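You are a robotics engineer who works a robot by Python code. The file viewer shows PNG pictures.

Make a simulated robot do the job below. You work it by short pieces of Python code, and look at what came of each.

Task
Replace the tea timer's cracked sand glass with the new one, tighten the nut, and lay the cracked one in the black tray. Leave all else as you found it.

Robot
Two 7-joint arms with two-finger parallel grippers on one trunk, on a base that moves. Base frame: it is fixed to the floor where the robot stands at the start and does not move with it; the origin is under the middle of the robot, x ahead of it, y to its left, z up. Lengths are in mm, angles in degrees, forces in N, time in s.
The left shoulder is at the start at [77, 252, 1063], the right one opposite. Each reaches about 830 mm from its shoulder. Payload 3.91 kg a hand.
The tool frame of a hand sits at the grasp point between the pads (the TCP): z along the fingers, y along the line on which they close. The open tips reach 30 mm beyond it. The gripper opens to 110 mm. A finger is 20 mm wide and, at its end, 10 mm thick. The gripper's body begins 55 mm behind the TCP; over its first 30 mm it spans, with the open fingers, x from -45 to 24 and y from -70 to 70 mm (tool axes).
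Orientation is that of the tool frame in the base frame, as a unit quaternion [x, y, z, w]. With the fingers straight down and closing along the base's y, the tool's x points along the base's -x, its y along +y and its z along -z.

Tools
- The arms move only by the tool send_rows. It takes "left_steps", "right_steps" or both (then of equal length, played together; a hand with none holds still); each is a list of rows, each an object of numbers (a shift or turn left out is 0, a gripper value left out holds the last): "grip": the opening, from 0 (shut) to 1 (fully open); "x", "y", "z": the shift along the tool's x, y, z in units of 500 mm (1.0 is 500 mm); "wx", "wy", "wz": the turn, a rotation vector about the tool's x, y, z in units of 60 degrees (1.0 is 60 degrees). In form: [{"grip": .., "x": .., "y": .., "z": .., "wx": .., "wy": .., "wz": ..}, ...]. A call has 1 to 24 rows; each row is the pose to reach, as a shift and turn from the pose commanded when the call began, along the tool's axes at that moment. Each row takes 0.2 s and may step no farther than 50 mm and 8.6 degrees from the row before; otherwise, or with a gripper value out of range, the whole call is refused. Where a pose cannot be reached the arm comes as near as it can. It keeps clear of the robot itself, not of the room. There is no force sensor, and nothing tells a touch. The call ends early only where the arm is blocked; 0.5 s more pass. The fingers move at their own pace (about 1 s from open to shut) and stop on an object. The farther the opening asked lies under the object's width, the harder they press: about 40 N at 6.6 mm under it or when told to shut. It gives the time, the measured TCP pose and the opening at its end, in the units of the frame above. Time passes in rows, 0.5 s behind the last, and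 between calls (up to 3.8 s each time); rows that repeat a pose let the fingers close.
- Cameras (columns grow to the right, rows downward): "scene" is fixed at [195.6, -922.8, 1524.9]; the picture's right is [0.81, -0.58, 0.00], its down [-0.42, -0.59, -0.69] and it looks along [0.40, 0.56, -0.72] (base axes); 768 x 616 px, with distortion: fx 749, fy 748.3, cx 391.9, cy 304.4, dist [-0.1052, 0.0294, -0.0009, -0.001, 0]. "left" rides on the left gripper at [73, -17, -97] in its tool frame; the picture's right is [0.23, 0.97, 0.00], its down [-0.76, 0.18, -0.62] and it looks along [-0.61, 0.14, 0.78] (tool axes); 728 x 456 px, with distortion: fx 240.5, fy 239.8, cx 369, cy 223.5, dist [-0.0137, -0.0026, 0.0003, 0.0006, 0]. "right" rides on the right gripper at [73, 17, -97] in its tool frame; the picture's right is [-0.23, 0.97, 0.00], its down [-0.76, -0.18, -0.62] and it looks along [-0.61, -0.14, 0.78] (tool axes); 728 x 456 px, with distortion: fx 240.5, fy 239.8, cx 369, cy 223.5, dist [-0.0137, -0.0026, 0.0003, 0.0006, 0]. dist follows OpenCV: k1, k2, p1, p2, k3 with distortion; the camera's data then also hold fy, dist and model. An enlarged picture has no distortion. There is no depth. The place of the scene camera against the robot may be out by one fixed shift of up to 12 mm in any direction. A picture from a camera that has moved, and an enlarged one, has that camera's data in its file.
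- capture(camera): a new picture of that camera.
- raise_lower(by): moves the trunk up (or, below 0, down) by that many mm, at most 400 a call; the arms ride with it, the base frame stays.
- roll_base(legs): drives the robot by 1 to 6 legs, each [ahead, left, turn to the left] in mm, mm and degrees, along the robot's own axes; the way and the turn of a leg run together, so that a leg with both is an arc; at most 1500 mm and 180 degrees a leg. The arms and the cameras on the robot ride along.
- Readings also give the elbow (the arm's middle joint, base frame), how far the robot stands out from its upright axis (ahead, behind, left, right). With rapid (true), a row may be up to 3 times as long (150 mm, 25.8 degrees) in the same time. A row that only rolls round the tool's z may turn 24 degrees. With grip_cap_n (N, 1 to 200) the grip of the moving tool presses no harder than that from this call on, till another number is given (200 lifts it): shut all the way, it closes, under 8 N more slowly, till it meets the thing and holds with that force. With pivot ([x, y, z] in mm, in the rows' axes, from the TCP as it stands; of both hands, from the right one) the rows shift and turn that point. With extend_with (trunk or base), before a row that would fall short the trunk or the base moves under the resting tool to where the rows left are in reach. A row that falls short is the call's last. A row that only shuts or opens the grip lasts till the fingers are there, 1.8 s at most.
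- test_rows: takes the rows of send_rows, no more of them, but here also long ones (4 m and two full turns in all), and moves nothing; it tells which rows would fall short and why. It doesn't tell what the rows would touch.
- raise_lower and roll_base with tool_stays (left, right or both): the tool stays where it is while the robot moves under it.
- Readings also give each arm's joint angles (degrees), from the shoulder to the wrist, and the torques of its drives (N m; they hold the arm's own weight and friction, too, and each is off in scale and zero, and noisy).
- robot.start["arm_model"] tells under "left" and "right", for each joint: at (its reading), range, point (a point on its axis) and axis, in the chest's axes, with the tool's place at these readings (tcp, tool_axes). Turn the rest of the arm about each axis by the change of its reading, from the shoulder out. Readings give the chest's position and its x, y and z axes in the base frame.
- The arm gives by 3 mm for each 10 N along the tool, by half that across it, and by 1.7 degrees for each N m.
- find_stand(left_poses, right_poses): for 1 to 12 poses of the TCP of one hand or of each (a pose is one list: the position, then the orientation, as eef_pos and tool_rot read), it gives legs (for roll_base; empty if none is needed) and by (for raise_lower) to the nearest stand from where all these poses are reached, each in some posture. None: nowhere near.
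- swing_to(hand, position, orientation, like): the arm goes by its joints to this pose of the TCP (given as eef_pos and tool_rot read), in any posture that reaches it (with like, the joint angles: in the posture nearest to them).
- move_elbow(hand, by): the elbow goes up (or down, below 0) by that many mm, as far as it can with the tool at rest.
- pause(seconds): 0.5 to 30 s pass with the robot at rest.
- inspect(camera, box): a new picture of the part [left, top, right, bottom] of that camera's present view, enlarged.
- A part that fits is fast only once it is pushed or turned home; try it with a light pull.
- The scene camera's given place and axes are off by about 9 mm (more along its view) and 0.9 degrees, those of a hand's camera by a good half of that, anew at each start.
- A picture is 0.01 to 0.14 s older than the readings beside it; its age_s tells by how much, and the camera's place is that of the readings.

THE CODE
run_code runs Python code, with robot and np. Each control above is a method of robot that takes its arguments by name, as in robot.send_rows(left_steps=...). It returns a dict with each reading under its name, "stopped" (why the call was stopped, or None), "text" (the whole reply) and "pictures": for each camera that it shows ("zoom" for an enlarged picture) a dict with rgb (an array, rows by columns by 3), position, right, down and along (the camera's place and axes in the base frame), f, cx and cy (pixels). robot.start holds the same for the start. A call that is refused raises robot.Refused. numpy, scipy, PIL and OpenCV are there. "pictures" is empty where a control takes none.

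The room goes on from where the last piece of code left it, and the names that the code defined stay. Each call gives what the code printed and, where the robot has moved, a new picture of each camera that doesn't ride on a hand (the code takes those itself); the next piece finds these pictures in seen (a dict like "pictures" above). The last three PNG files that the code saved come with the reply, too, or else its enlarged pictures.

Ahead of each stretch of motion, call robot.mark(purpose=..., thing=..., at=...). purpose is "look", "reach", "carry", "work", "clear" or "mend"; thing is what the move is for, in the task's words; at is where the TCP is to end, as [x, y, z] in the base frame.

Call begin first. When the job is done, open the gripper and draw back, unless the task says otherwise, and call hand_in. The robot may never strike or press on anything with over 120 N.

Request:
begin()

```text
The code runs in /workdir/runs/start0.
time_s: 0.0
left_eef_pos: [431.0, 11.1, 988.0]
left_tool_rot: [-0.001, 1.0, 0.0, 0.0]
left_width: 110.1
left_joint angles: [118.7, 11.9, -66.3, 103.4, 92.0, -113.1, 91.3]
left_joint torques: [16.46, -0.65, 6.68, 0.11, 0.06, 0.01, -0.02]
left_elbow: [407.3, 293.0, 1053.2]
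right_eef_pos: [377.7, -494.1, 1003.6]
right_tool_rot: [0.0, 1.0, 0.001, 0.0]
right_width: 110.2
right_joint angles: [65.4, 86.5, -7.2, 112.2, -82.5, 115.2, -154.9]
right_joint torques: [7.22, 11.95, 7.69, -0.3, 0.05, -0.13, -0.16]
right_elbow: [115.0, -584.1, 1058.6]
trunk travel left (down, up): [-326.0, 188.0]
robot x, y, heading: [-0.6, 0.2, 0.1]
stands out: [489.0, 311.0, 357.0, 649.0]
chest position: [58.6, -0.1, 1074.4]
chest axes: [[0.8464, 0.0, -0.5325], [0.0, 1.0, 0.0], [0.5325, 0.0, 0.8464]]
at 0 s; pictures: scene
```

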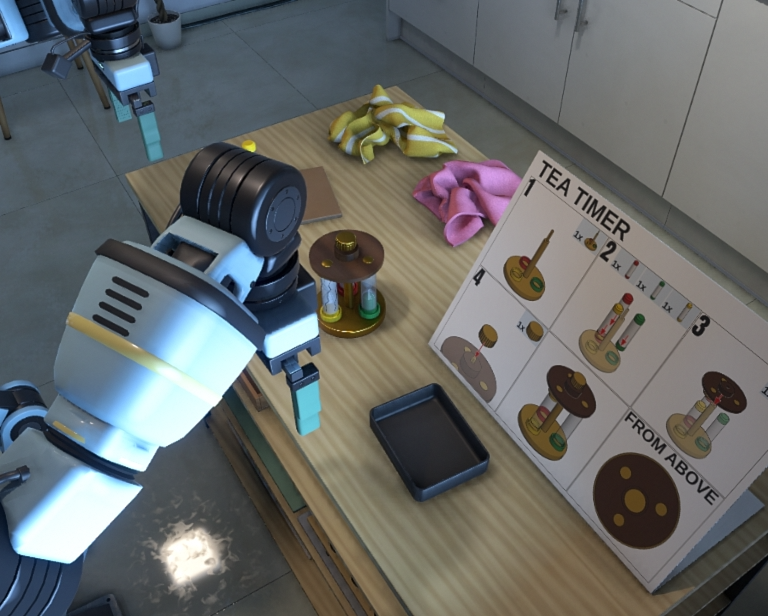

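```python
from PIL import Image
import json
def save(p,name):
    Image.fromarray(p['rgb']).save(name)
print(robot.start.keys())
print(robot.start['arm_model'])
r=robot.inspect(camera='scene',box=[290,210,410,350]); save(r['pictures']['zoom'],'z1.png')
print({k:v for k,v in r['pictures']['zoom'].items() if k!='rgb'})
r=robot.capture(camera='left'); L0=r['pictures']['left']; save(L0,'l.png')
r=robot.capture(camera='right'); R0=r['pictures']['right']; save(R0,'r.png')
print({k:v for k,v in L0.items() if k!='rgb'})
print({k:v for k,v in R0.items() if k!='rgb'})
```

```text
dict_keys(['stopped', 'text', 'time_s', 'left_eef_pos', 'left_tool_rot', 'left_width', 'left_joint angles', 'left_joint torques', 'left_elbow', 'right_eef_pos', 'right_tool_rot', 'right_width', 'right_joint angles', 'right_joint torques', 'right_elbow', 'trunk travel left (down, up)', 'robot x, y, heading', 'stands out', 'chest position', 'chest axes', 'pictures', 'arm_model'])
{'left': {'at': [118.68, 11.94, -66.34, 103.44, 92.04, -113.09, 91.3], 'range': [[-66.0, 170.0], [-23.0, 147.0], [-147.0, 147.0], [2.0, 144.0], [-164.0, 164.0], [-115.0, 115.0], [-172.0, 172.0]], 'point': [[20.0, 182.0, 0.0], [20.0, 252.0, 0.0], [105.7, 272.7, 46.9], [304.9, 294.0, 169.6], [307.6, 203.4, 218.0], [260.6, 11.3, 285.2], [289.8, 11.3, 238.6]], 'axis': [[0.0, -1.0, 0.0], [-0.4799, 0.0, 0.8773], [-0.8583, -0.207, -0.4695], [0.5124, -0.3927, -0.7637], [0.2251, 0.9196, -0.3218], [-0.8464, 0.021, -0.5322], [-0.5323, 0.0002, 0.8466]], 'slides': [False, False, False, False, False, False, False], 'tcp': [361.7, 11.2, 124.4], 'tool_axes': [[-0.8466, -0.0017, -0.5323], [-0.0013, 1.0, -0.001], [0.5323, -0.0002, -0.8466]]}, 'right': {'at': [65.42, 86.49, -7.22, 112.21, -82.5, 115.16, -154.89], 'range': [[-66.0, 170.0], [-23.0, 147.0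], [-147.0, 147.0], [2.0, 144.0], [-164.0, 164.0], [-115.0, 115.0], [-172.0, 172.0]], 'point': [[20.0, -182.0, 0.0], [20.0, -252.0, 0.0], [25.6, -351.7, -2.5], [54.3, -583.9, 17.0], [107.7, -573.8, 104.3], [205.2, -493.5, 270.7], [234.5, -493.5, 224.1]], 'axis': [[0.0, -1.0, 0.0], [-0.416, 0.0, -0.9094], [0.0556, -0.9981, -0.0254], [-0.8482, -0.0607, 0.5263], [0.4667, 0.3844, 0.7965], [-0.3591, 0.9054, -0.2265], [0.5331, -0.0002, -0.8461]], 'slides': [False, False, False, False, False, False, False], 'tcp': [306.5, -493.5, 109.9], 'tool_axes': [[-0.8461, -0.0003, -0.5331], [-0.0001, 1.0, -0.0003], [0.5331, -0.0002, -0.8461]]}}
{'position': array([ 195.6, -922.8, 1524.9]), 'right': array([ 0.8124, -0.5831,  0.    ]), 'down': array([-0.421 , -0.5864, -0.692 ]), 'along': array([ 0.4035,  0.5622, -0.7219]), 'f': 3274.6, 'cx': 567.7, 'cy': 414.1, 'age_s': 0.027}
{'position': array([ 359.8,   -5.3, 1084.1]), 'right': array([-2.301e-01,  9.732e-01, -2.000e-04]), 'down': array([0.7608, 0.18  , 0.6236]), 'along': array([ 0.6069,  0.1433, -0.7817]), 'f': 240.5, 'cx': 369.0, 'cy': 223.5, 'fy': 239.8, 'dist': array([-0.0137, -0.0026,  0.0003,  0.0006,  0.    ]), 'model': 'radial', 'age_s': 0.035}
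{'position': array([ 305.8, -476.6, 1100.5]), 'right': array([2.271e-01, 9.739e-01, 6.000e-04]), 'down': array([ 0.7613, -0.1779,  0.6234]), 'along': array([ 0.6073, -0.1411, -0.7819]), 'f': 240.5, 'cx': 369.0, 'cy': 223.5, 'fy': 239.8, 'dist': array([-0.0137, -0.0026,  0.0003,  0.0006,  0.    ]), 'model': 'radial', 'age_s': 0.025}
at 0 s; pictures: z1.png, l.png, r.png
```

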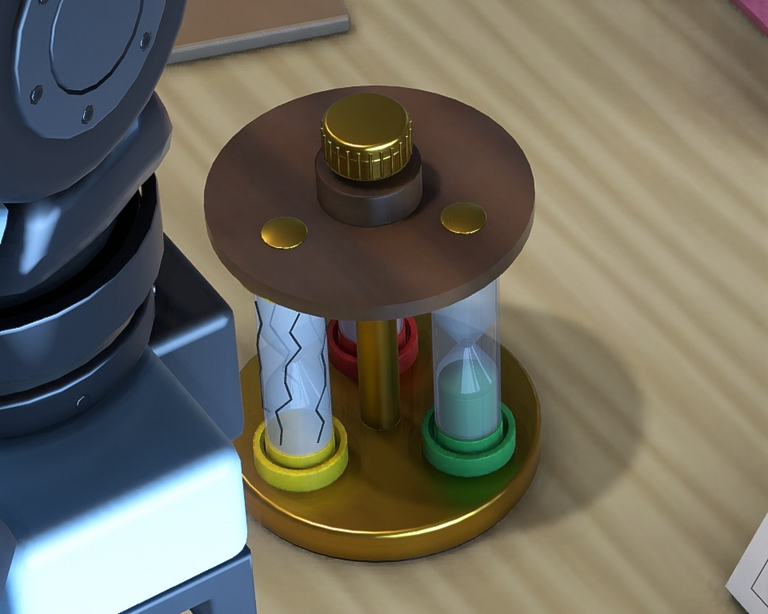

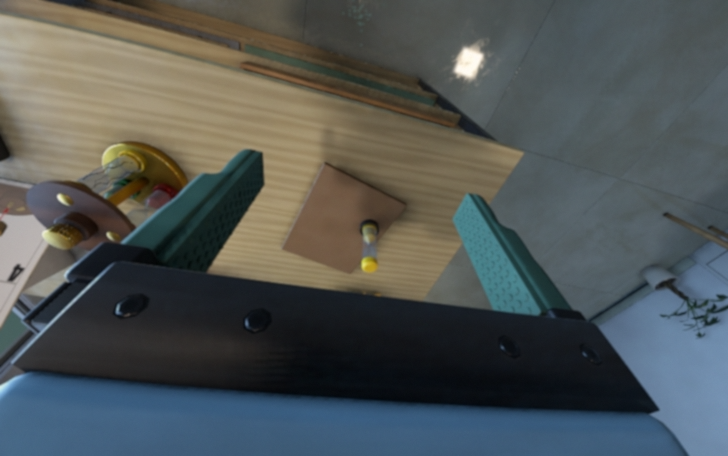

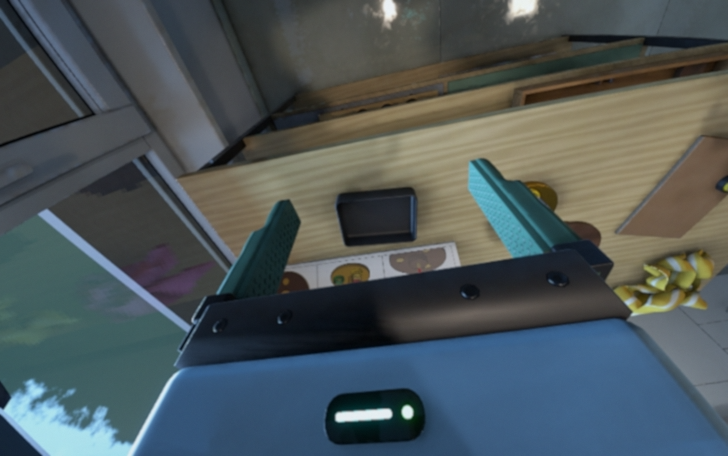

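```python
S0=robot.start['pictures']['scene']
print({k:v for k,v in S0.items() if k!='rgb'})
r=robot.inspect(camera='scene',box=[480,140,720,380]); save(r['pictures']['zoom'],'z1.png')
r=robot.inspect(camera='scene',box=[420,280,630,490]); save(r['pictures']['zoom'],'z2.png')
r=robot.inspect(camera='scene',box=[560,300,768,600]); save(r['pictures']['zoom'],'z3.png')
```

```text
{'position': array([ 195.6, -922.8, 1524.9]), 'right': array([ 0.8124, -0.5831,  0.    ]), 'down': array([-0.421 , -0.5864, -0.692 ]), 'along': array([ 0.4035,  0.5622, -0.7219]), 'f': 749.0, 'cx': 391.9, 'cy': 304.4, 'fy': 748.3, 'dist': array([-0.1052,  0.0294, -0.0009, -0.001 ,  0.    ]), 'model': 'radial', 'age_s': 0.027}
at 0 s; pictures: z1.png, z2.png, z3.png
```

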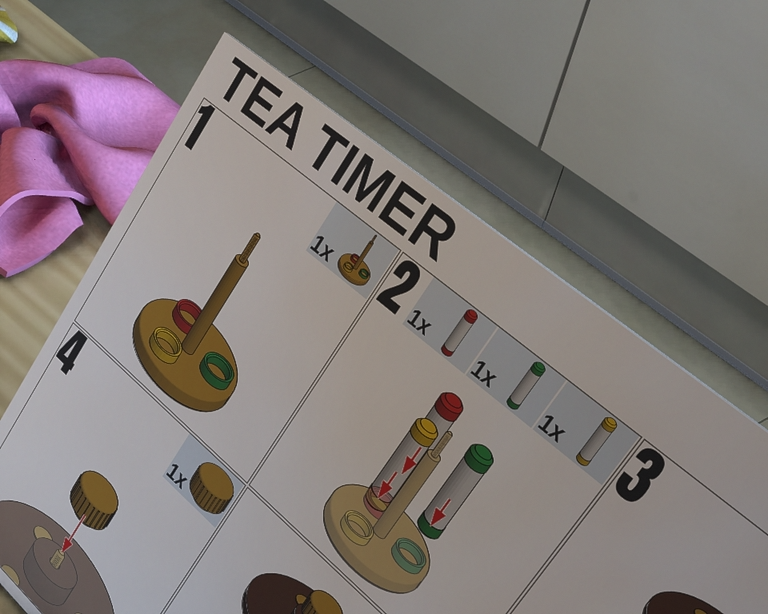

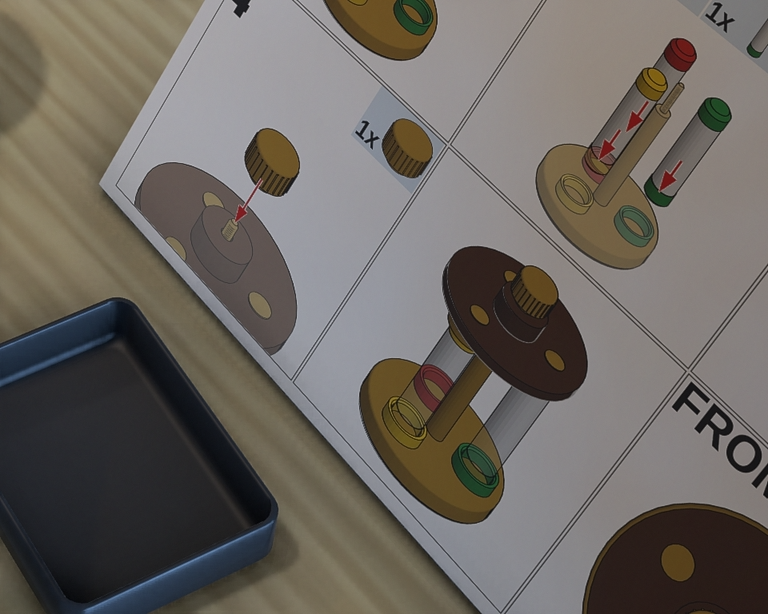

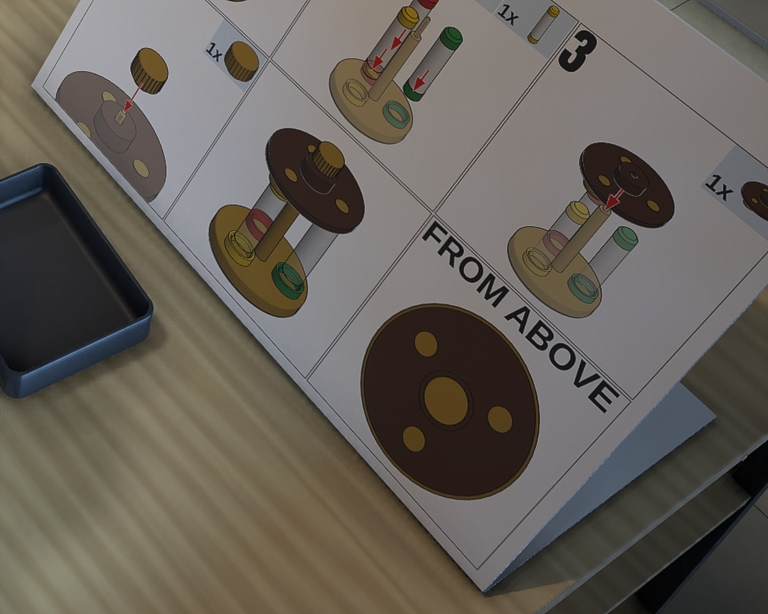

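```python
r=robot.inspect(camera='left',box=[270,150,430,290]); ZL1=r['pictures']['zoom']; save(ZL1,'z1.png')
r=robot.inspect(camera='left',box=[10,120,210,280]); ZL2=r['pictures']['zoom']; save(ZL2,'z2.png')
r=robot.inspect(camera='scene',box=[200,120,360,250]); ZS1=r['pictures']['zoom']; save(ZS1,'z3.png')
for z in (ZL1,ZL2,ZS1): print({k:v for k,v in z.items() if k!='rgb'}, z['rgb'].shape)
```

```text
{'position': array([ 359.8,   -5.3, 1084.1]), 'right': array([-2.301e-01,  9.732e-01, -2.000e-04]), 'down': array([0.7608, 0.18  , 0.6236]), 'along': array([ 0.6069,  0.1433, -0.7817]), 'f': 773.5, 'cx': 425.7, 'cy': 238.1, 'age_s': 0.035} (453, 728, 3)
{'position': array([ 359.8,   -5.3, 1084.1]), 'right': array([-2.301e-01,  9.732e-01, -2.000e-04]), 'down': array([0.7608, 0.18  , 0.6236]), 'along': array([ 0.6069,  0.1433, -0.7817]), 'f': 640.7, 'cx': 1086.2, 'cy': 294.5, 'age_s': 0.035} (453, 728, 3)
{'position': array([ 195.6, -922.8, 1524.9]), 'right': array([ 0.8124, -0.5831,  0.    ]), 'down': array([-0.421 , -0.5864, -0.692 ]), 'along': array([ 0.4035,  0.5622, -0.7219]), 'f': 3478.6, 'cx': 908.7, 'cy': 867.3, 'age_s': 0.027} (614, 768, 3)
at 0 s; pictures: z1.png, z2.png, z3.png
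```

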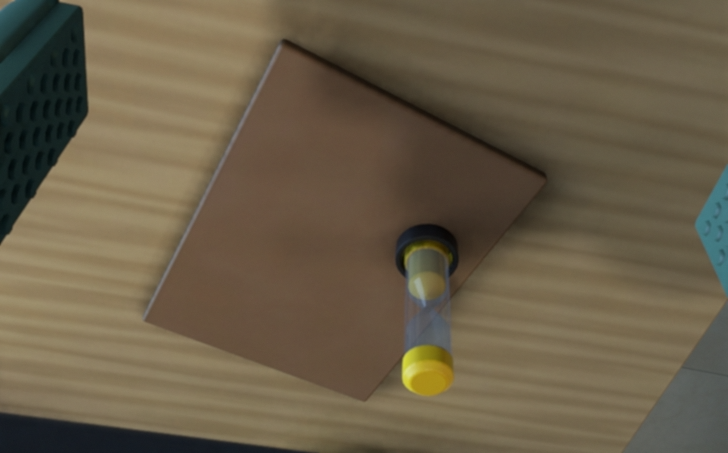

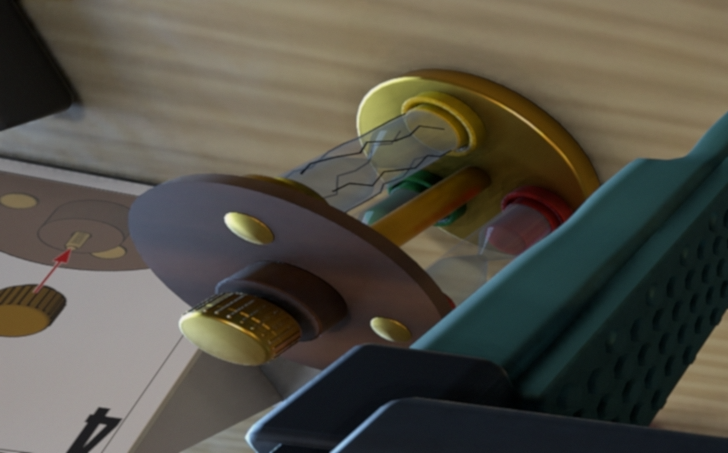

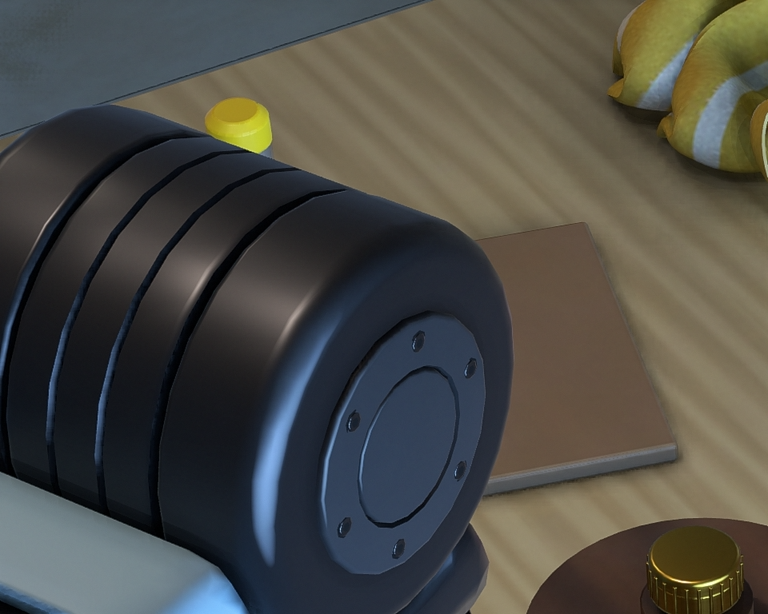

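```python
import cv2
from scipy.spatial.transform import Rotation as Rot
def ray(p,u,v):
    if 'dist' in p and p.get('dist') is not None:
        K=np.array([[p['f'],0,p['cx']],[0,p.get('fy',p['f']),p['cy']],[0,0,1]])
        x,y=cv2.undistortPoints(np.array([[[u,v]]],float),K,np.array(p['dist'],float))[0,0]
    else:
        x,y=(u-p['cx'])/p['f'],(v-p['cy'])/p['f']
    d=x*np.array(p['right'])+y*np.array(p['down'])+np.array(p['along'])
    return np.array(p['position'],float),d/np.linalg.norm(d)
def proj(p,P):
    P=np.atleast_2d(np.array(P,float))-np.array(p['position'])
    c=np.stack([P@np.array(p['right']),P@np.array(p['down']),P@np.array(p['along'])],1)
    x,y=c[:,0]/c[:,2],c[:,1]/c[:,2]
    if 'dist' in p and p.get('dist') is not None:
        k1,k2,p1,p2,k3=p['dist']; r2=x*x+y*y; s=1+k1*r2+k2*r2**2+k3*r2**3
        x,y=x*s+2*p1*x*y+p2*(r2+2*x*x), y*s+p1*(r2+2*y*y)+2*p2*x*y
    return np.stack([p['f']*x+p['cx'],p.get('fy',p['f'])*y+p['cy']],1)
def tri(*obs):
    A=np.zeros((3,3));b=np.zeros(3);rs=[]
    for p,u,v in obs:
        o,d=ray(p,u,v); M=np.eye(3)-np.outer(d,d); A+=M;b+=M@o; rs.append((o,d))
    X=np.linalg.solve(A,b)
    return X.round(1),[round(float(np.linalg.norm(np.cross(X-o,d))),1) for o,d in rs]
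def onz(p,u,v,z):
    o,d=ray(p,u,v); return (o+d*(z-o[2])/d[2]).round(1)
r=robot.inspect(camera='scene',box=[290,210,410,350]); ZS2=r['pictures']['zoom']
print('nut top',tri((ZS2,366,120),(ZL2,222,340)))
print('stud y',tri((ZS2,284,232),(ZL2,248,227)))
print('yellow ring',tri((ZS2,300,447),(ZL2,437,122)))
print('new top',tri((ZS1,236,110),(ZL1,428,379)))
print('mat c',tri((ZS1,677,445),(ZL1,145,320)))
print('mat c',tri((ZS1,585,222),(ZL1,366,401)))
print('table corner',tri((S0,126,173),(L0,524,151)))
r=robot.inspect(camera='right',box=[490,120,728,280]); ZR1=r['pictures']['zoom']; save(ZR1,'z1.png')
r=robot.inspect(camera='right',box=[310,160,470,280]); ZR2=r['pictures']['zoom']; save(ZR2,'z2.png')
r=robot.inspect(camera='scene',box=[350,370,510,510]); ZS3=r['pictures']['zoom']; save(ZS3,'z3.png')
```

```text
nut top (array([ 585.2, -289.6,  895.5]), [14.6, 14.6])
stud y (array([ 553.9, -291.9,  866.7]), [13.5, 13.5])
yellow ring (array([ 552.9, -293.1,  772.8]), [12.7, 12.7])
new top (array([612.9,  53.9, 841.3]), [12.2, 12.2])
mat c (array([697. , -94.6, 752.1]), [14.4, 14.4])
mat c (array([742.7,  43.4, 748.7]), [14.6, 14.6])
table corner (array([448.1, 273. , 708.4]), [0.9, 0.9])
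at 0 s; pictures: z1.png, z2.png, z3.png
```

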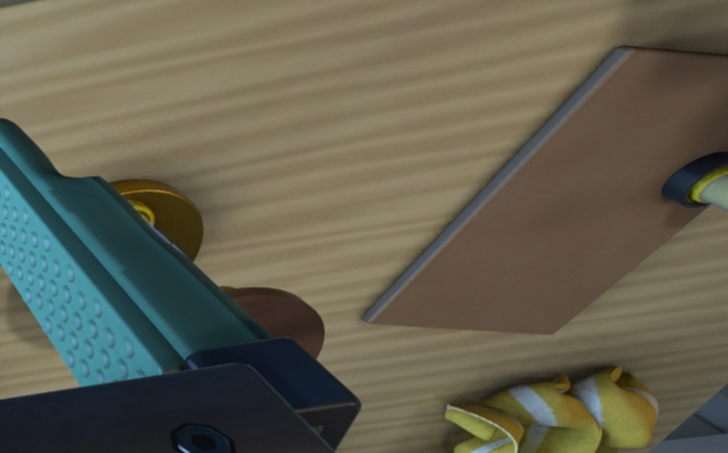

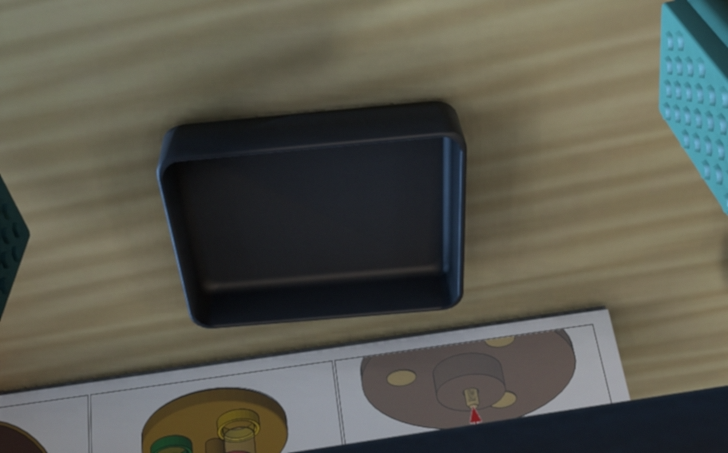

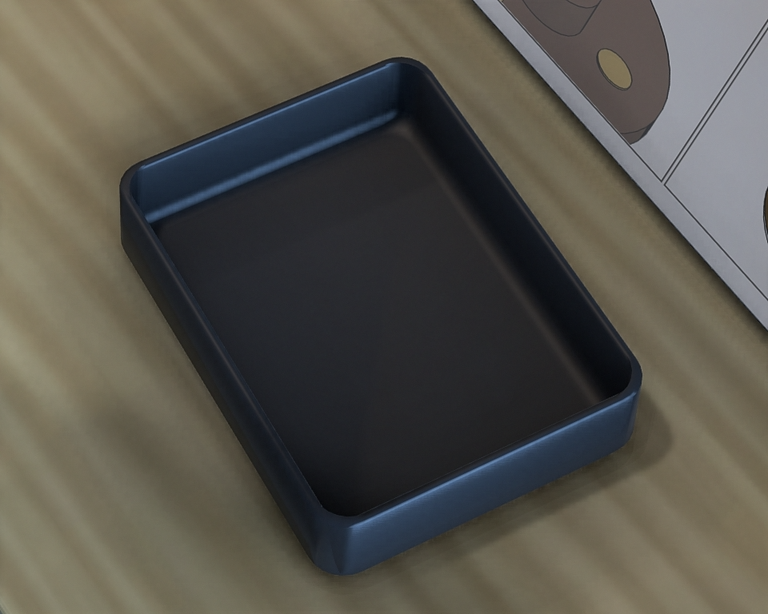

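```python
from PIL import ImageDraw
st=robot.start
def pose(r,h):
    return np.array(r[h+'_eef_pos'],float),Rot.from_quat(r[h+'_tool_rot']).as_matrix()
def finger_edges(w):
    E=[]
    for s in (-1,1):
        y0,y1=s*w/2,s*(w/2+10)
        c=[(-10,y0),(10,y0),(10,y1),(-10,y1)]
        for i in range(4):
            a,b=c[i],c[(i+1)%4]
            E.append(((a[0],a[1],30),(b[0],b[1],30)))
            E.append(((a[0],a[1],30),(a[0],a[1],-10)))
    return np.array(E,float)
def draw_f(p,r,hands,name,scale=1):
    im=Image.fromarray(p['rgb']); d=ImageDraw.Draw(im)
    for h in hands:
        t,R=pose(r,h)
        for e in finger_edges(r[h+'_width']):
            q=proj(p,e@R.T+t); d.line([tuple(q[0]),tuple(q[1])],fill=(255,0,0))
    im.save(name)
r=robot.inspect(camera='scene',box=[250,340,370,450]); ZSr=r['pictures']['zoom']; draw_f(ZSr,st,['right'],'z1.png')
r=robot.inspect(camera='scene',box=[80,70,200,180]); ZSl=r['pictures']['zoom']; draw_f(ZSl,st,['left'],'z2.png')
r=robot.inspect(camera='right',box=[220,130,560,320]); ZRf=r['pictures']['zoom']; draw_f(ZRf,st,['right'],'z3.png')
```

```text
at 0 s; pictures: z1.png, z2.png, z3.png
```

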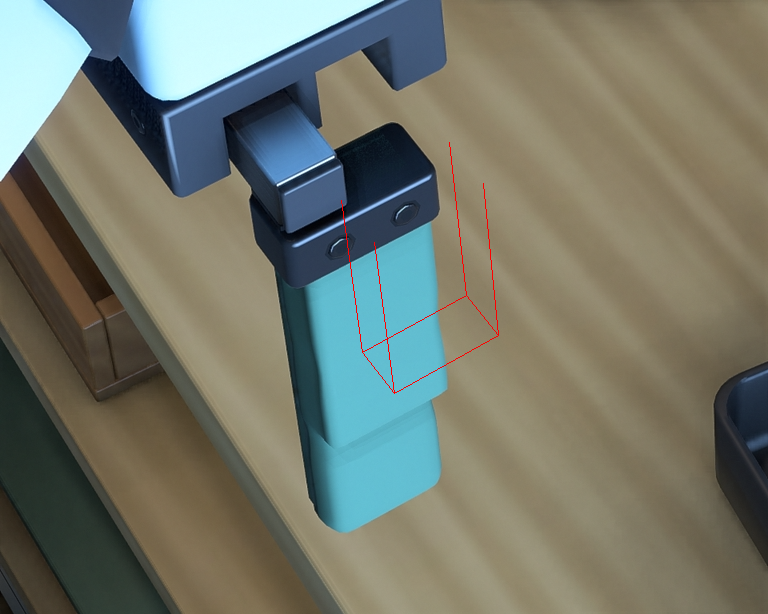

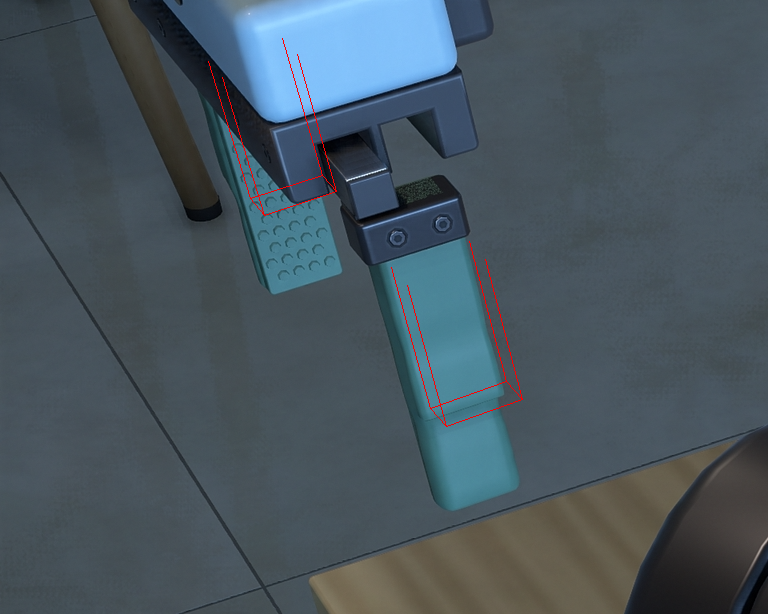

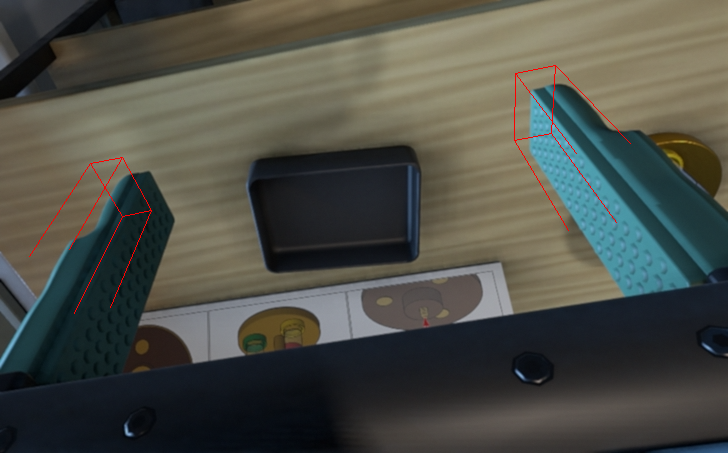

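```python
def zoom(cam,box):
    return robot.inspect(camera=cam,box=box)['pictures']['zoom']
def side(ps,name,h=None):
    ims=[p['rgb'] if isinstance(p,dict) else p for p in ps]
    Image.fromarray(np.concatenate(ims,0)).save(name)
ZRa=zoom('right',[215,185,335,260]); ZRb=zoom('right',[445,150,565,225])
ZLa=zoom('left',[180,140,300,215]); ZLb=zoom('left',[430,185,550,260])
side([ZRa,ZRb],'z1.png'); side([ZLa,ZLb],'z2.png')
print(ZRa['rgb'].shape)
```

```text
(453, 728, 3)
at 0 s; pictures: z1.png, z2.png
```

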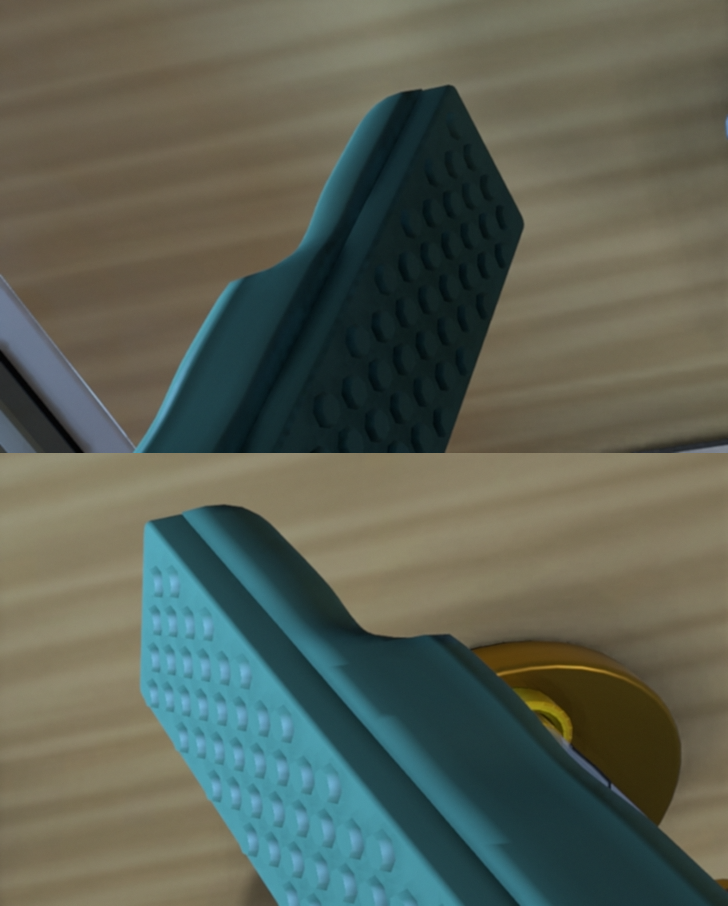

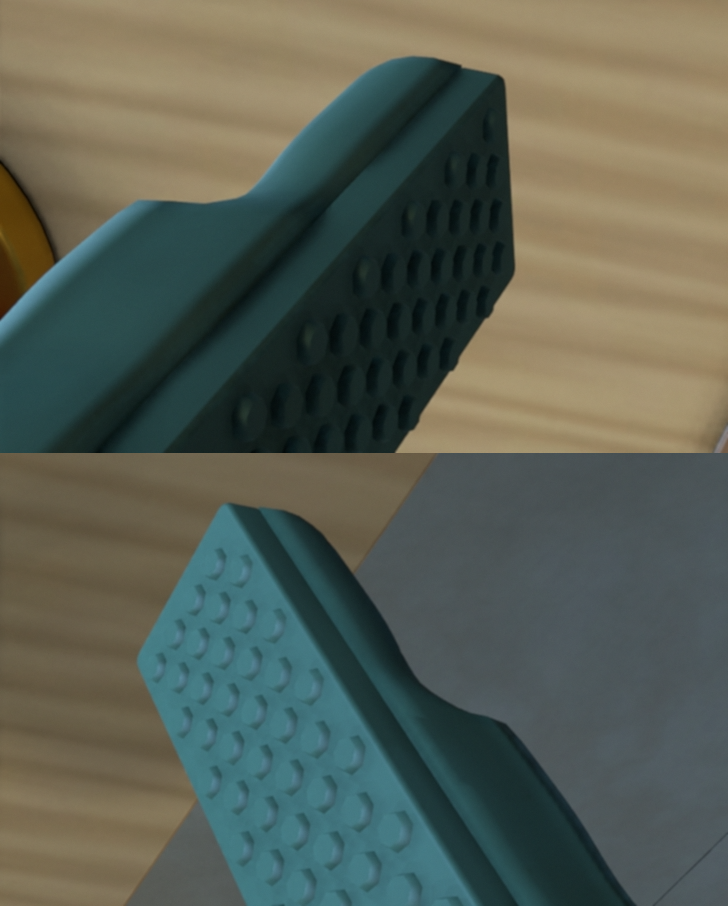

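```python
ZSc=zoom('scene',[420,280,630,490])
ZLt=zoom('left',[470,110,590,185])
ZLc=zoom('left',[0,150,120,300])
save(ZLt,'z1.png'); save(ZLc,'z2.png')
a=Image.fromarray(ZR2['rgb']).crop((300,280,660,453)).resize((1080,519),Image.BICUBIC); a.save('z3.png')
```

```text
at 0 s; pictures: z1.png, z2.png, z3.png
```

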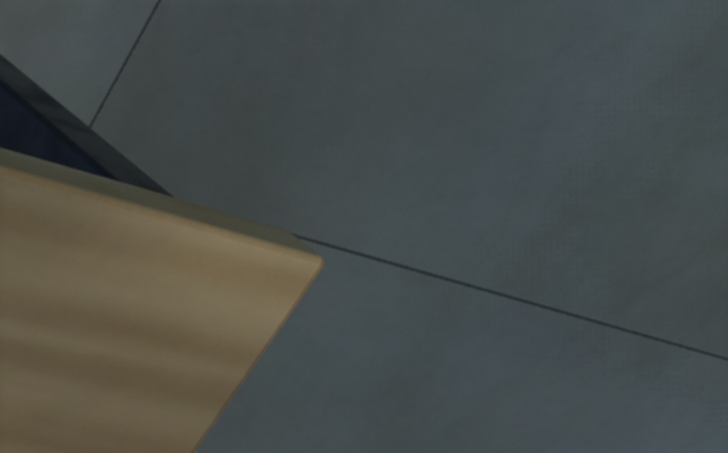

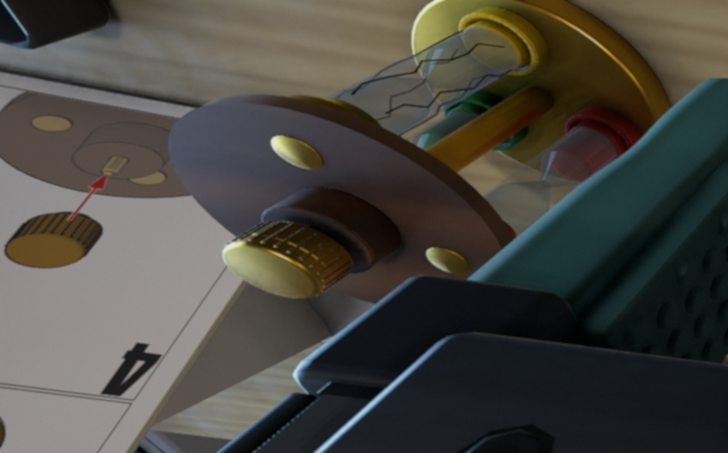

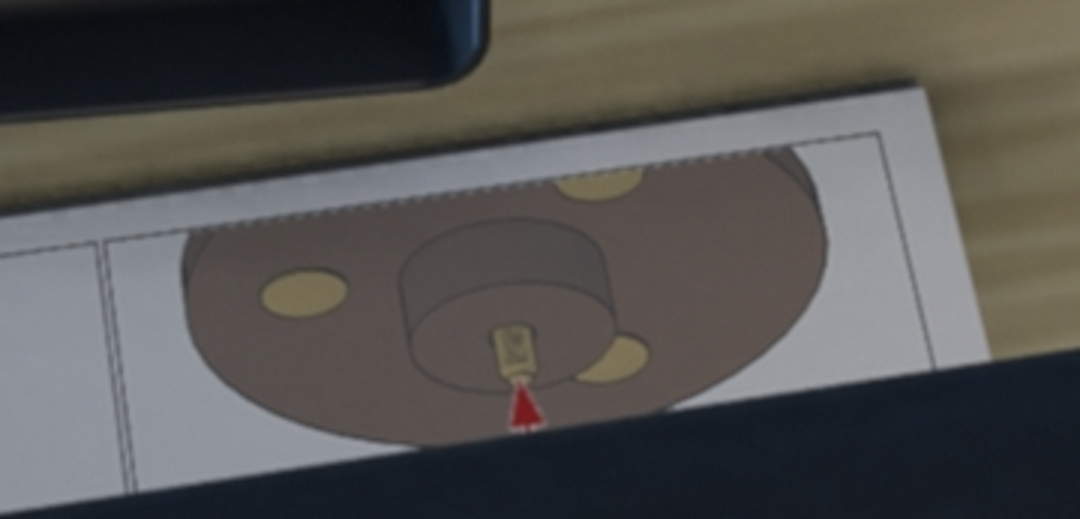

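```python
from scipy.optimize import least_squares
for p in (S0,ZS1,ZS2,ZS3,ZSr,ZSl,ZSc): p['cam']='scene'
for p in (L0,ZL1,ZL2,ZLa,ZLb,ZLt,ZLc): p['cam']='left'
for p in (R0,ZR1,ZR2,ZRa,ZRb,ZRf): p['cam']='right'
CAL={c:np.zeros(6) for c in ('scene','left','right')}
def cor(p,cal=None):
    c=(cal or CAL)[p['cam']]
    M=np.stack([p['right'],p['down'],p['along']],1).astype(float)
    U,_,Vt=np.linalg.svd(M); M=U@Vt
    M2=M@Rot.from_rotvec(np.radians(c[3:])).as_matrix()
    q=dict(p); q['position']=np.array(p['position'])+M@c[:3]; q['right'],q['down'],q['along']=M2.T
    return q
def zoom(cam,box):
    p=robot.inspect(camera=cam,box=[int(round(b)) for b in box])['pictures']['zoom']; p['cam']=cam; return p
def cap(cam):
    p=robot.capture(camera=cam)['pictures'][cam]; p['cam']=cam; return p
tR,RR=pose(st,'right'); tL,RL=pose(st,'left')
# finger obs: (pic,u,v,t,R,sx,y,sigma)
FO=[(ZRa,453,85,tR,RR,1,-55,3),(ZRa,524,225,tR,RR,-1,-55,3),(ZRb,146,69,tR,RR,1,55,3),(ZRb,141,240,tR,RR,-1,55,3),
    (ZLa,503,76,tL,RL,1,-55,3),(ZLa,515,271,tL,RL,-1,-55,3),(ZLb,227,50,tL,RL,1,55,3),(ZLb,136,208,tL,RL,-1,55,3),
    (ZSl,272,294,tL,RL,1,55,3),(ZSl,342,272,tL,RL,-1,55,3),
    (ZSl,447,513,tL,RL,1,-64,6),(ZSl,521,488,tL,RL,-1,-64,6),(ZSr,340,538,tR,RR,1,-64,7),(ZSr,444,482,tR,RR,-1,-64,7)]
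PTS={'nut':[(ZS2,366,120,2),(ZLc,269,269,4)],
 'studY':[(ZS2,284,232,2),(ZLc,297,152,3)],
 'newtop':[(ZS1,236,110,2),(ZL1,428,379,2)],
 'mat1':[(ZS1,677,445,3),(ZL1,147,320,2),(ZR1,370,321,3)],
 'mat2':[(ZS1,585,222,3),(ZL1,366,401,2),(ZR1,553,333,3)],
 'mat3':[(ZL1,286,43,2),(ZR1,632,49,3)],
 'tab':[(ZSl,311,579,4),(ZLt,324,263,4)],
 'card1':[(ZSc,117,187,1.5),(ZR2,300+879/3,280+132/3,1.5)],
 'card2':[(ZSc,293,378,1.5),(ZR2,300+101/3,280+241/3,1.5),(ZLc,0,0,1e5)],
 'card3':[(ZSc,260,304,1.5),(ZR2,300+304/3,280+294/3,1.5),(ZLc,52,124,1.5)],
 'card4':[(ZSc,237,221,2),(ZR2,300+521/3,280+380/3,2),(ZLc,106,174,2)],
}
def BA(verbose=True):
    names=list(PTS)
    X0=[tri(*[(cor(o[0]),o[1],o[2]) for o in PTS[n] if o[3]<100])[0] for n in names]
    def res(x):
        cal={'scene':x[0:6],'left':x[6:12],'right':x[12:18]}; hw,tz,dy=x[18:21]
        out=[x[0:3]/10,x[3:6]/0.6,x[6:9]/3.5,x[9:12]/0.35,x[12:15]/3.5,x[15:18]/0.35,[(hw-10)/1,(tz-30)/0.7,dy/0.7]]
        for p,u,v,t,R,sx,y,s in FO:
            out.append((proj(cor(p,cal),t+R@np.array([sx*hw,y+np.sign(y)*dy,tz]))[0]-[u,v])/s)
        for i,n in enumerate(names):
            for p,u,v,s in PTS[n]:
                out.append((proj(cor(p,cal),x[21+3*i:24+3*i])[0]-[u,v])/s)
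        return np.concatenate(out)
    x0=np.concatenate([CAL['scene'],CAL['left'],CAL['right'],[10,30,0],np.ravel(X0)])
    s=least_squares(res,x0,loss='soft_l1',f_scale=2)
    x=s.x; CAL.update({'scene':x[0:6],'left':x[6:12],'right':x[12:18]})
    cov=np.linalg.inv(s.jac.T@s.jac); sd=np.sqrt(np.diag(cov))
    P={n:x[21+3*i:24+3*i] for i,n in enumerate(names)}
    if verbose:
        np.set_printoptions(precision=2,suppress=True,linewidth=150)
        for i,c in enumerate(CAL): print(c,CAL[c],sd[6*i:6*i+6])
        print(x[18:21]); print(s.fun[21:].round(1))
        for i,n in enumerate(names): print(n,P[n],sd[21+3*i:24+3*i])
    return P
P=BA()
```

```text
scene [ 10.5  -21.77   0.97   0.29  -0.36  -0.98] [2.89 4.09 4.7  0.27 0.21 0.16]
left [ 0.15 -2.36 10.9  -0.07  0.06  0.6 ] [0.58 0.75 1.41 0.25 0.2  0.1 ]
right [-6.62 -2.6  -5.6   0.05  0.12  0.19] [0.56 0.79 1.58 0.24 0.18 0.12]
[ 9.61 29.88  0.55]
[-0.4 -0.3  0.  -0.8  0.1  0.6  0.2  0.3  0.4 -0.5 -0.2  0.5 -0.6 -0.1  0.3 -0.1 -0.  -0.2 -0.1 -0.2 -0.1 -0.1 -0.2 -0.2  0.5 -0.1  0.2 -0.1 -0.1
  0.2  0.   0.6 -0.   0.  -0.   0.  -0.3  0.8  0.1  1.1  0.1 -0.1  0.  -0.3  0.1  0.3  0.3 -0.1 -0.  -0.4  0.3  0.1 -0.1  0.4 -0.1 -0.8  0.1 -0.1
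  0.  -0.1  0.1 -0.8 -0.6 -0.6 -0.1  0.5  0.4  0.5 -0.   0.   0.4 -0.2  0.3 -0.  -0.  -0.5 -0.3  0.  -0.3  0.4  0.1 -0. ]
nut [ 590.   -274.94  899.37] [1.24 1.12 1.56]
studY [ 559.08 -276.08  871.17] [1.12 1.04 1.53]
newtop [609.08  54.58 856.51] [1.48 1.29 1.99]
mat1 [696.54 -85.63 763.71] [2.11 1.28 2.57]
mat2 [738.23  45.89 764.27] [2.63 1.89 3.06]
mat3 [516.19 -28.73 762.1 ] [1.57 1.06 2.6 ]
tab [443.49 237.9  754.51] [1.71 4.97 5.33]
card1 [ 647.4  -400.74  769.17] [2.49 1.38 3.08]
card2 [ 643.11 -534.2   770.05] [2.4  1.28 2.93]
card3 [ 651.01 -500.78  782.12] [2.11 1.18 2.51]
card4 [ 661.96 -467.96  799.41] [2.09 1.16 2.41]
at 0 s; pictures: none, as the robot has not moved
```

```python
def circ(c,r,n=72):
    a=np.linspace(0,2*np.pi,n+1); return np.stack([c[0]+r*np.cos(a),c[1]+r*np.sin(a),c[2]+0*a],1)
def overlay(p,curves,name=None,scale=1,col=(255,0,0)):
    im=Image.fromarray(p['rgb']); 
    if scale!=1: im=im.resize((int(im.width*scale),int(im.height*scale)),Image.BICUBIC)
    d=ImageDraw.Draw(im); q=cor(p)
    for c in curves:
        uv=(proj(q,c)+0.5)*scale-0.5
        for a in uv: d.point(tuple(a),fill=col); d.point((a[0]+1,a[1]),fill=col)
    if name: im.save(name)
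    return np.array(im)
def fitcirc(obs,c0,r0,fix={}):
    # obs: list of (pic,[(u,v)..]); horizontal circle
    keys=['x','y','z','r']; v0=dict(zip(keys,list(c0)+[r0])); v0.update(fix); fr=[k for k in keys if k not in fix]
    def res(x):
        v=dict(v0); v.update(zip(fr,x)); out=[]
        for p,pts in obs:
            q=cor(p)
            for u,w in pts:
                o,d=ray(q,u,w); X=o+d*(v['z']-o[2])/d[2]
                out.append(np.hypot(X[0]-v['x'],X[1]-v['y'])-v['r'])
        return out
    s=least_squares(res,[v0[k] for k in fr]); v0.update(zip(fr,s.x))
    return np.array([v0[k] for k in keys]).round(2),np.round(s.fun,2)
ZS4=zoom('scene',[298,222,398,342]); 
Image.fromarray(ZS4['rgb']).resize((1536,1228),Image.BICUBIC).save('z1.png')
Image.fromarray(ZLc['rgb']).resize((1456,906),Image.BICUBIC).save('z2.png')
```

```text
at 0 s; pictures: z1.png, z2.png
```

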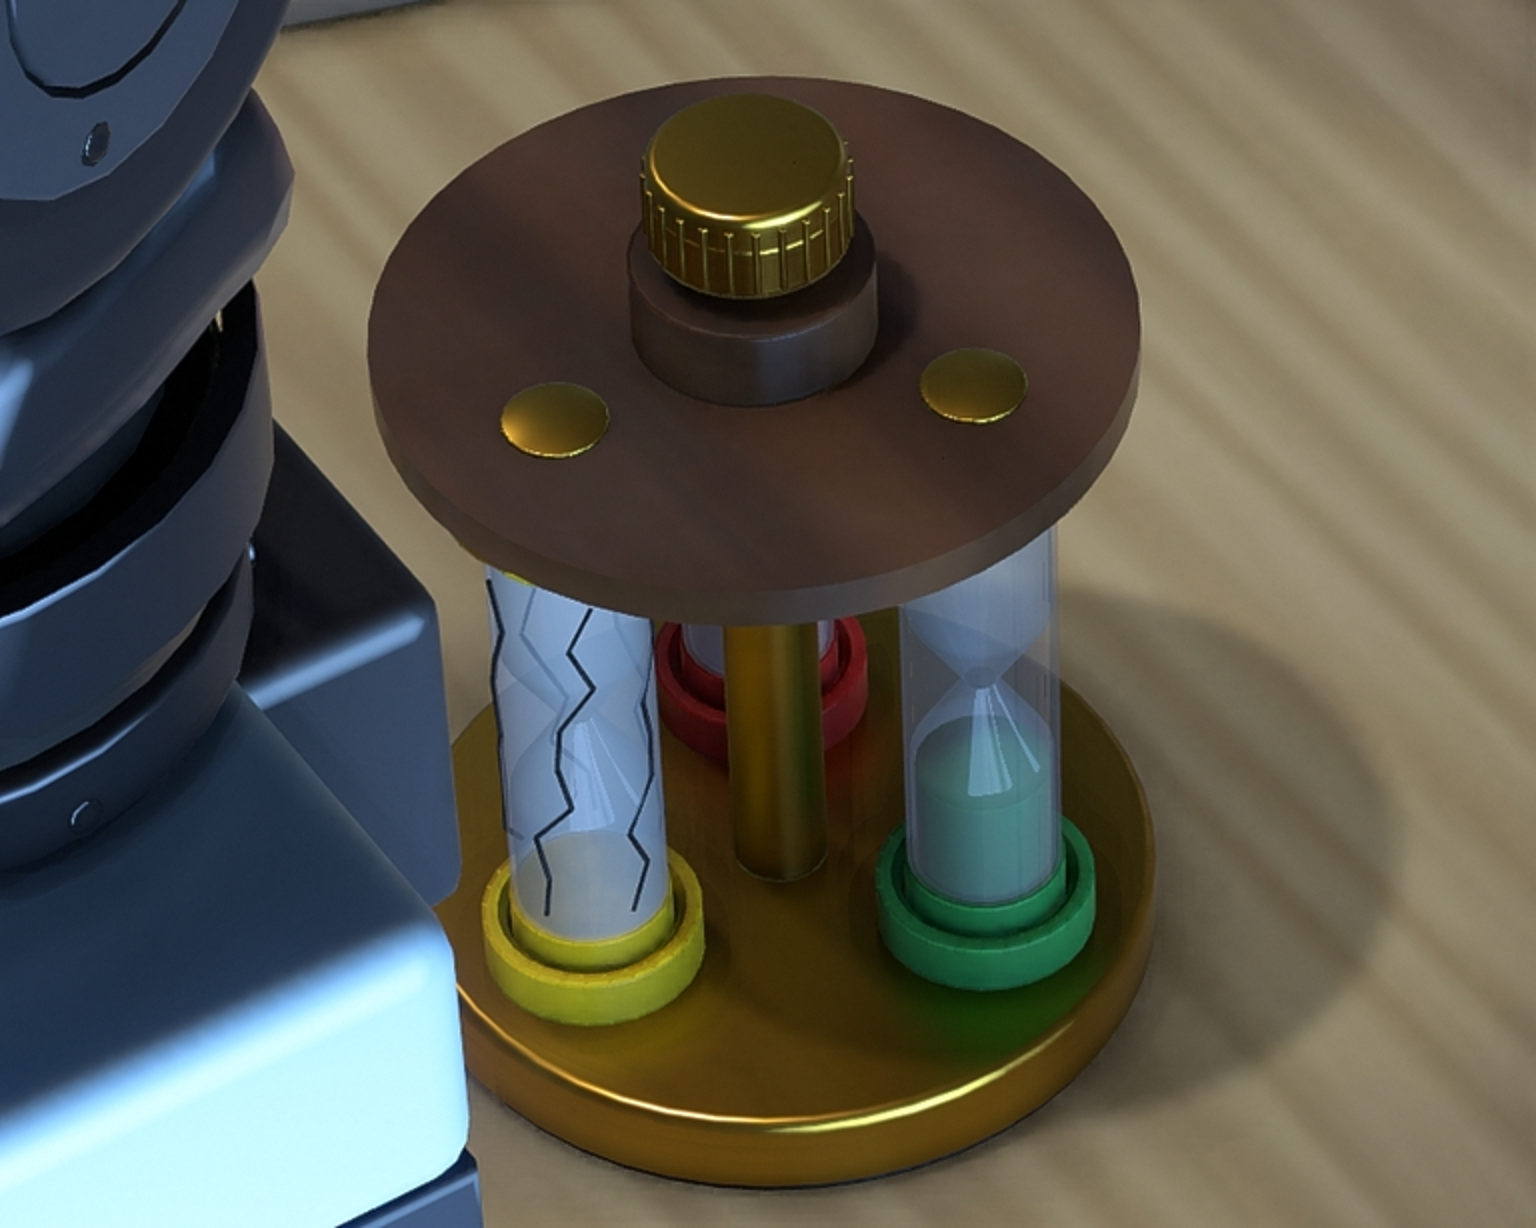

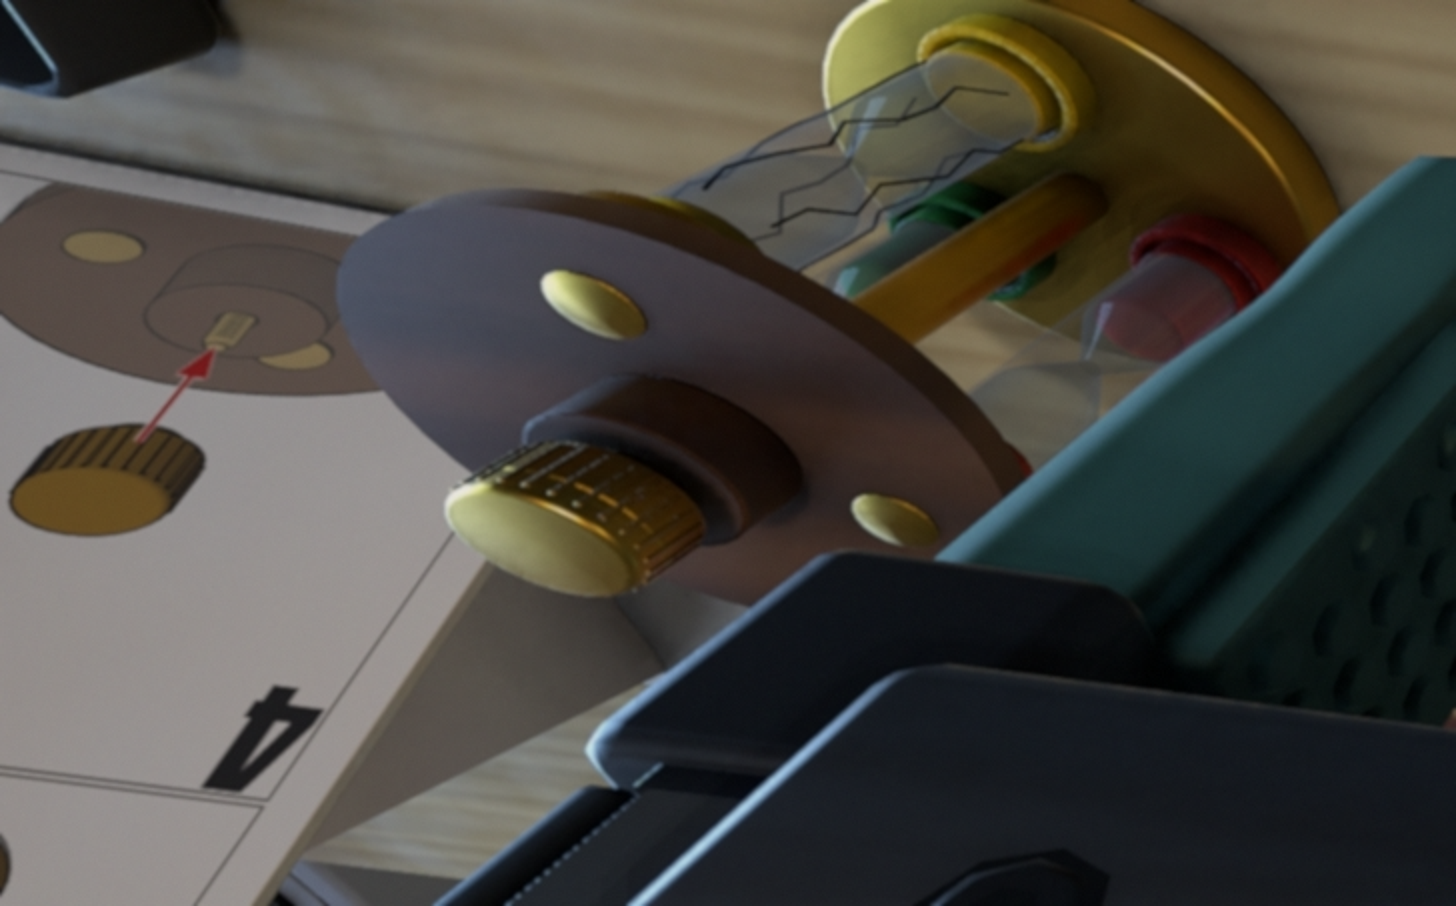

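```python
def h(pts,s=2): return [((u+.5)/s-.5,(v+.5)/s-.5) for u,v in pts]
plate=fitcirc([(ZS4,h([(368,335),(400,225),(500,135),(620,88),(760,76),(900,100),(1030,160),(1120,260),(1138,330),(1090,460),(950,555),(760,590),(560,555),(420,460)])),
               (ZLc,h([(338,290),(360,350),(420,425),(465,468),(700,588),(370,235),(450,203),(600,218),(750,275),(900,385),(985,485)]))],(590,-275,870),48)
print('plate top',plate)
cx_,cy_=plate[0][:2]
fx={'x':cx_,'y':cy_}
print('plate bot',fitcirc([(ZS4,h([(450,530),(560,595),(760,625),(950,590),(1080,505)]))],(590,-275,865),48,dict(fx,r=plate[0][3])))
print('hub base',fitcirc([(ZS4,h([(632,335),(660,375),(700,397),(755,406),(810,395),(850,372),(877,325)]))],(590,-275,870),16,fx))
print('hub top',fitcirc([(ZS4,h([(629,262),(660,312),(700,333),(755,341),(810,330),(850,307),(877,258)]))],(590,-275,880),16,fx))
print('nut bot',fitcirc([(ZS4,h([(645,235),(670,272),(710,293),(750,299),(800,288),(835,265),(853,230)]))],(590,-275,885),13,fx))
print('nut top',fitcirc([(ZS4,h([(647,160),(670,120),(750,94),(820,115),(848,160),(820,200),(750,220),(680,202)]))],(590,-275,898),13,fx))
print('base bot',fitcirc([(ZS4,h([(500,1098),(600,1155),(700,1181),(790,1187),(900,1170),(1020,1118),(1110,1035),(1150,950)]))],(590,-275,756),50,fx))
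print('base top',fitcirc([(ZS4,h([(470,995),(600,1088),(700,1116),(790,1122),(900,1105),(1000,1065),(1100,970),(1145,860),(1110,740)]))],(590,-275,766),50,fx))
print('post foot',fitcirc([(ZS4,h([(737,858),(755,875),(780,881),(808,874),(826,856)]))],(590,-275,766),6,fx))
print('yellow ring top',fitcirc([(ZS4,h([(483,905),(500,950),(545,977),(595,985),(650,972),(690,942),(704,900),(690,868),(497,870)])),(ZLc,h([(918,48),(945,25),(1000,35),(1050,70),(1078,115),(1060,146),(1025,151)]))],(559,-276,775),14))
print('yellow ring top z',fitcirc([(ZS4,h([(483,905),(500,950),(545,977),(595,985),(650,972),(690,942),(704,900),(690,868),(497,870)]))],(559,-276,775),14,{'z':776}))
for n,uv in (('Y',(555,419)),('G',(974,385))): print(n,onz(cor(ZS4),*h([uv])[0],plate[0][2]+1))
for n,uv in (('Y',(594,304)),('R',(895,520))): print(n,onz(cor(ZLc),*h([uv])[0],plate[0][2]+1))
```

```text
plate top (array([ 589.59, -274.59,  870.79,   49.64]), array([-0.06,  1.12,  1.63,  1.5 ,  0.29, -0.99, -0.91,  0.13,  0.85,  1.63,  1.25,  0.1 , -0.86, -1.01, -0.29, -0.77, -0.74,  0.29, -0.82, -0.9 ,
        0.2 ,  1.12,  1.16, -2.02, -1.91]))
plate bot (array([ 589.59, -274.59,  864.05,   49.64]), array([-0.58, -0.44, -0.52,  0.66,  1.15]))
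hub base (array([ 589.59, -274.59,  871.24,   15.92]), array([-0.49, -0.74, -0.37,  0.21,  0.31,  0.45,  0.63]))
hub top (array([ 589.59, -274.59,  882.42,   15.92]), array([-0.74, -0.91, -0.44,  0.16,  0.41,  0.64,  0.88]))
nut bot (array([ 589.59, -274.59,  887.37,   13.29]), array([-0.39, -0.77, -0.28,  0.25,  0.28,  0.35,  0.55]))
nut top (array([ 589.59, -274.59,  899.52,   12.43]), array([-0.37, -0.54, -0.07,  0.29,  1.12,  0.71, -0.21, -0.94]))
base bot (array([ 589.59, -274.59,  761.33,   52.65]), array([-0.66, -0.42, -0.13,  0.29,  0.31,  0.26,  0.15,  0.2 ]))
base top (array([ 589.59, -274.59,  772.71,   50.97]), array([-1.49, -0.72, -0.1 ,  0.39,  0.56,  0.76, -0.12,  0.52,  0.21]))
post foot (array([ 589.59, -274.59,  773.  ,    6.51]), array([-0.78, -0.48,  0.07,  0.45,  0.73]))
yellow ring top (array([ 559.44, -276.3 ,  780.95,   15.13]), array([ 0.09,  0.05, -0.1 ,  0.16,  0.11,  0.09, -0.15, -0.66, -0.04,  0.03, -0.09, -0.13, -0.19,  0.35, -0.07,  0.55]))
yellow ring top z (array([ 561.45, -272.29,  776.  ,   15.1 ]), array([ 0.11, -0.07, -0.26,  0.03,  0.07,  0.19,  0.11, -0.31,  0.11]))
Y [ 558.7 -276.7  871.8]
G [ 606.7 -301.6  871.8]
Y [ 558.3 -275.2  871.8]
R [ 603.4 -246.4  871.8]
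at 0 s; pictures: none, as the robot has not moved
```

```python
C=np.array([589.6,-274.6])
def model(C):
    return [circ([*C,870.8],49.6,200),circ([*C,864],49.6,200),circ([*C,871],16),circ([*C,882.4],16),circ([*C,886.5],13.2),circ([*C,899.5],12.3),circ([*C,761],52.6,200),circ([*C,773],51,200),circ([559.4,-276.3,781],15.1)]
overlay(ZS4,model(C),'z1.png',2); overlay(ZLc,model(C),'z2.png',2);
```

```text
at 0 s; pictures: z1.png, z2.png
```

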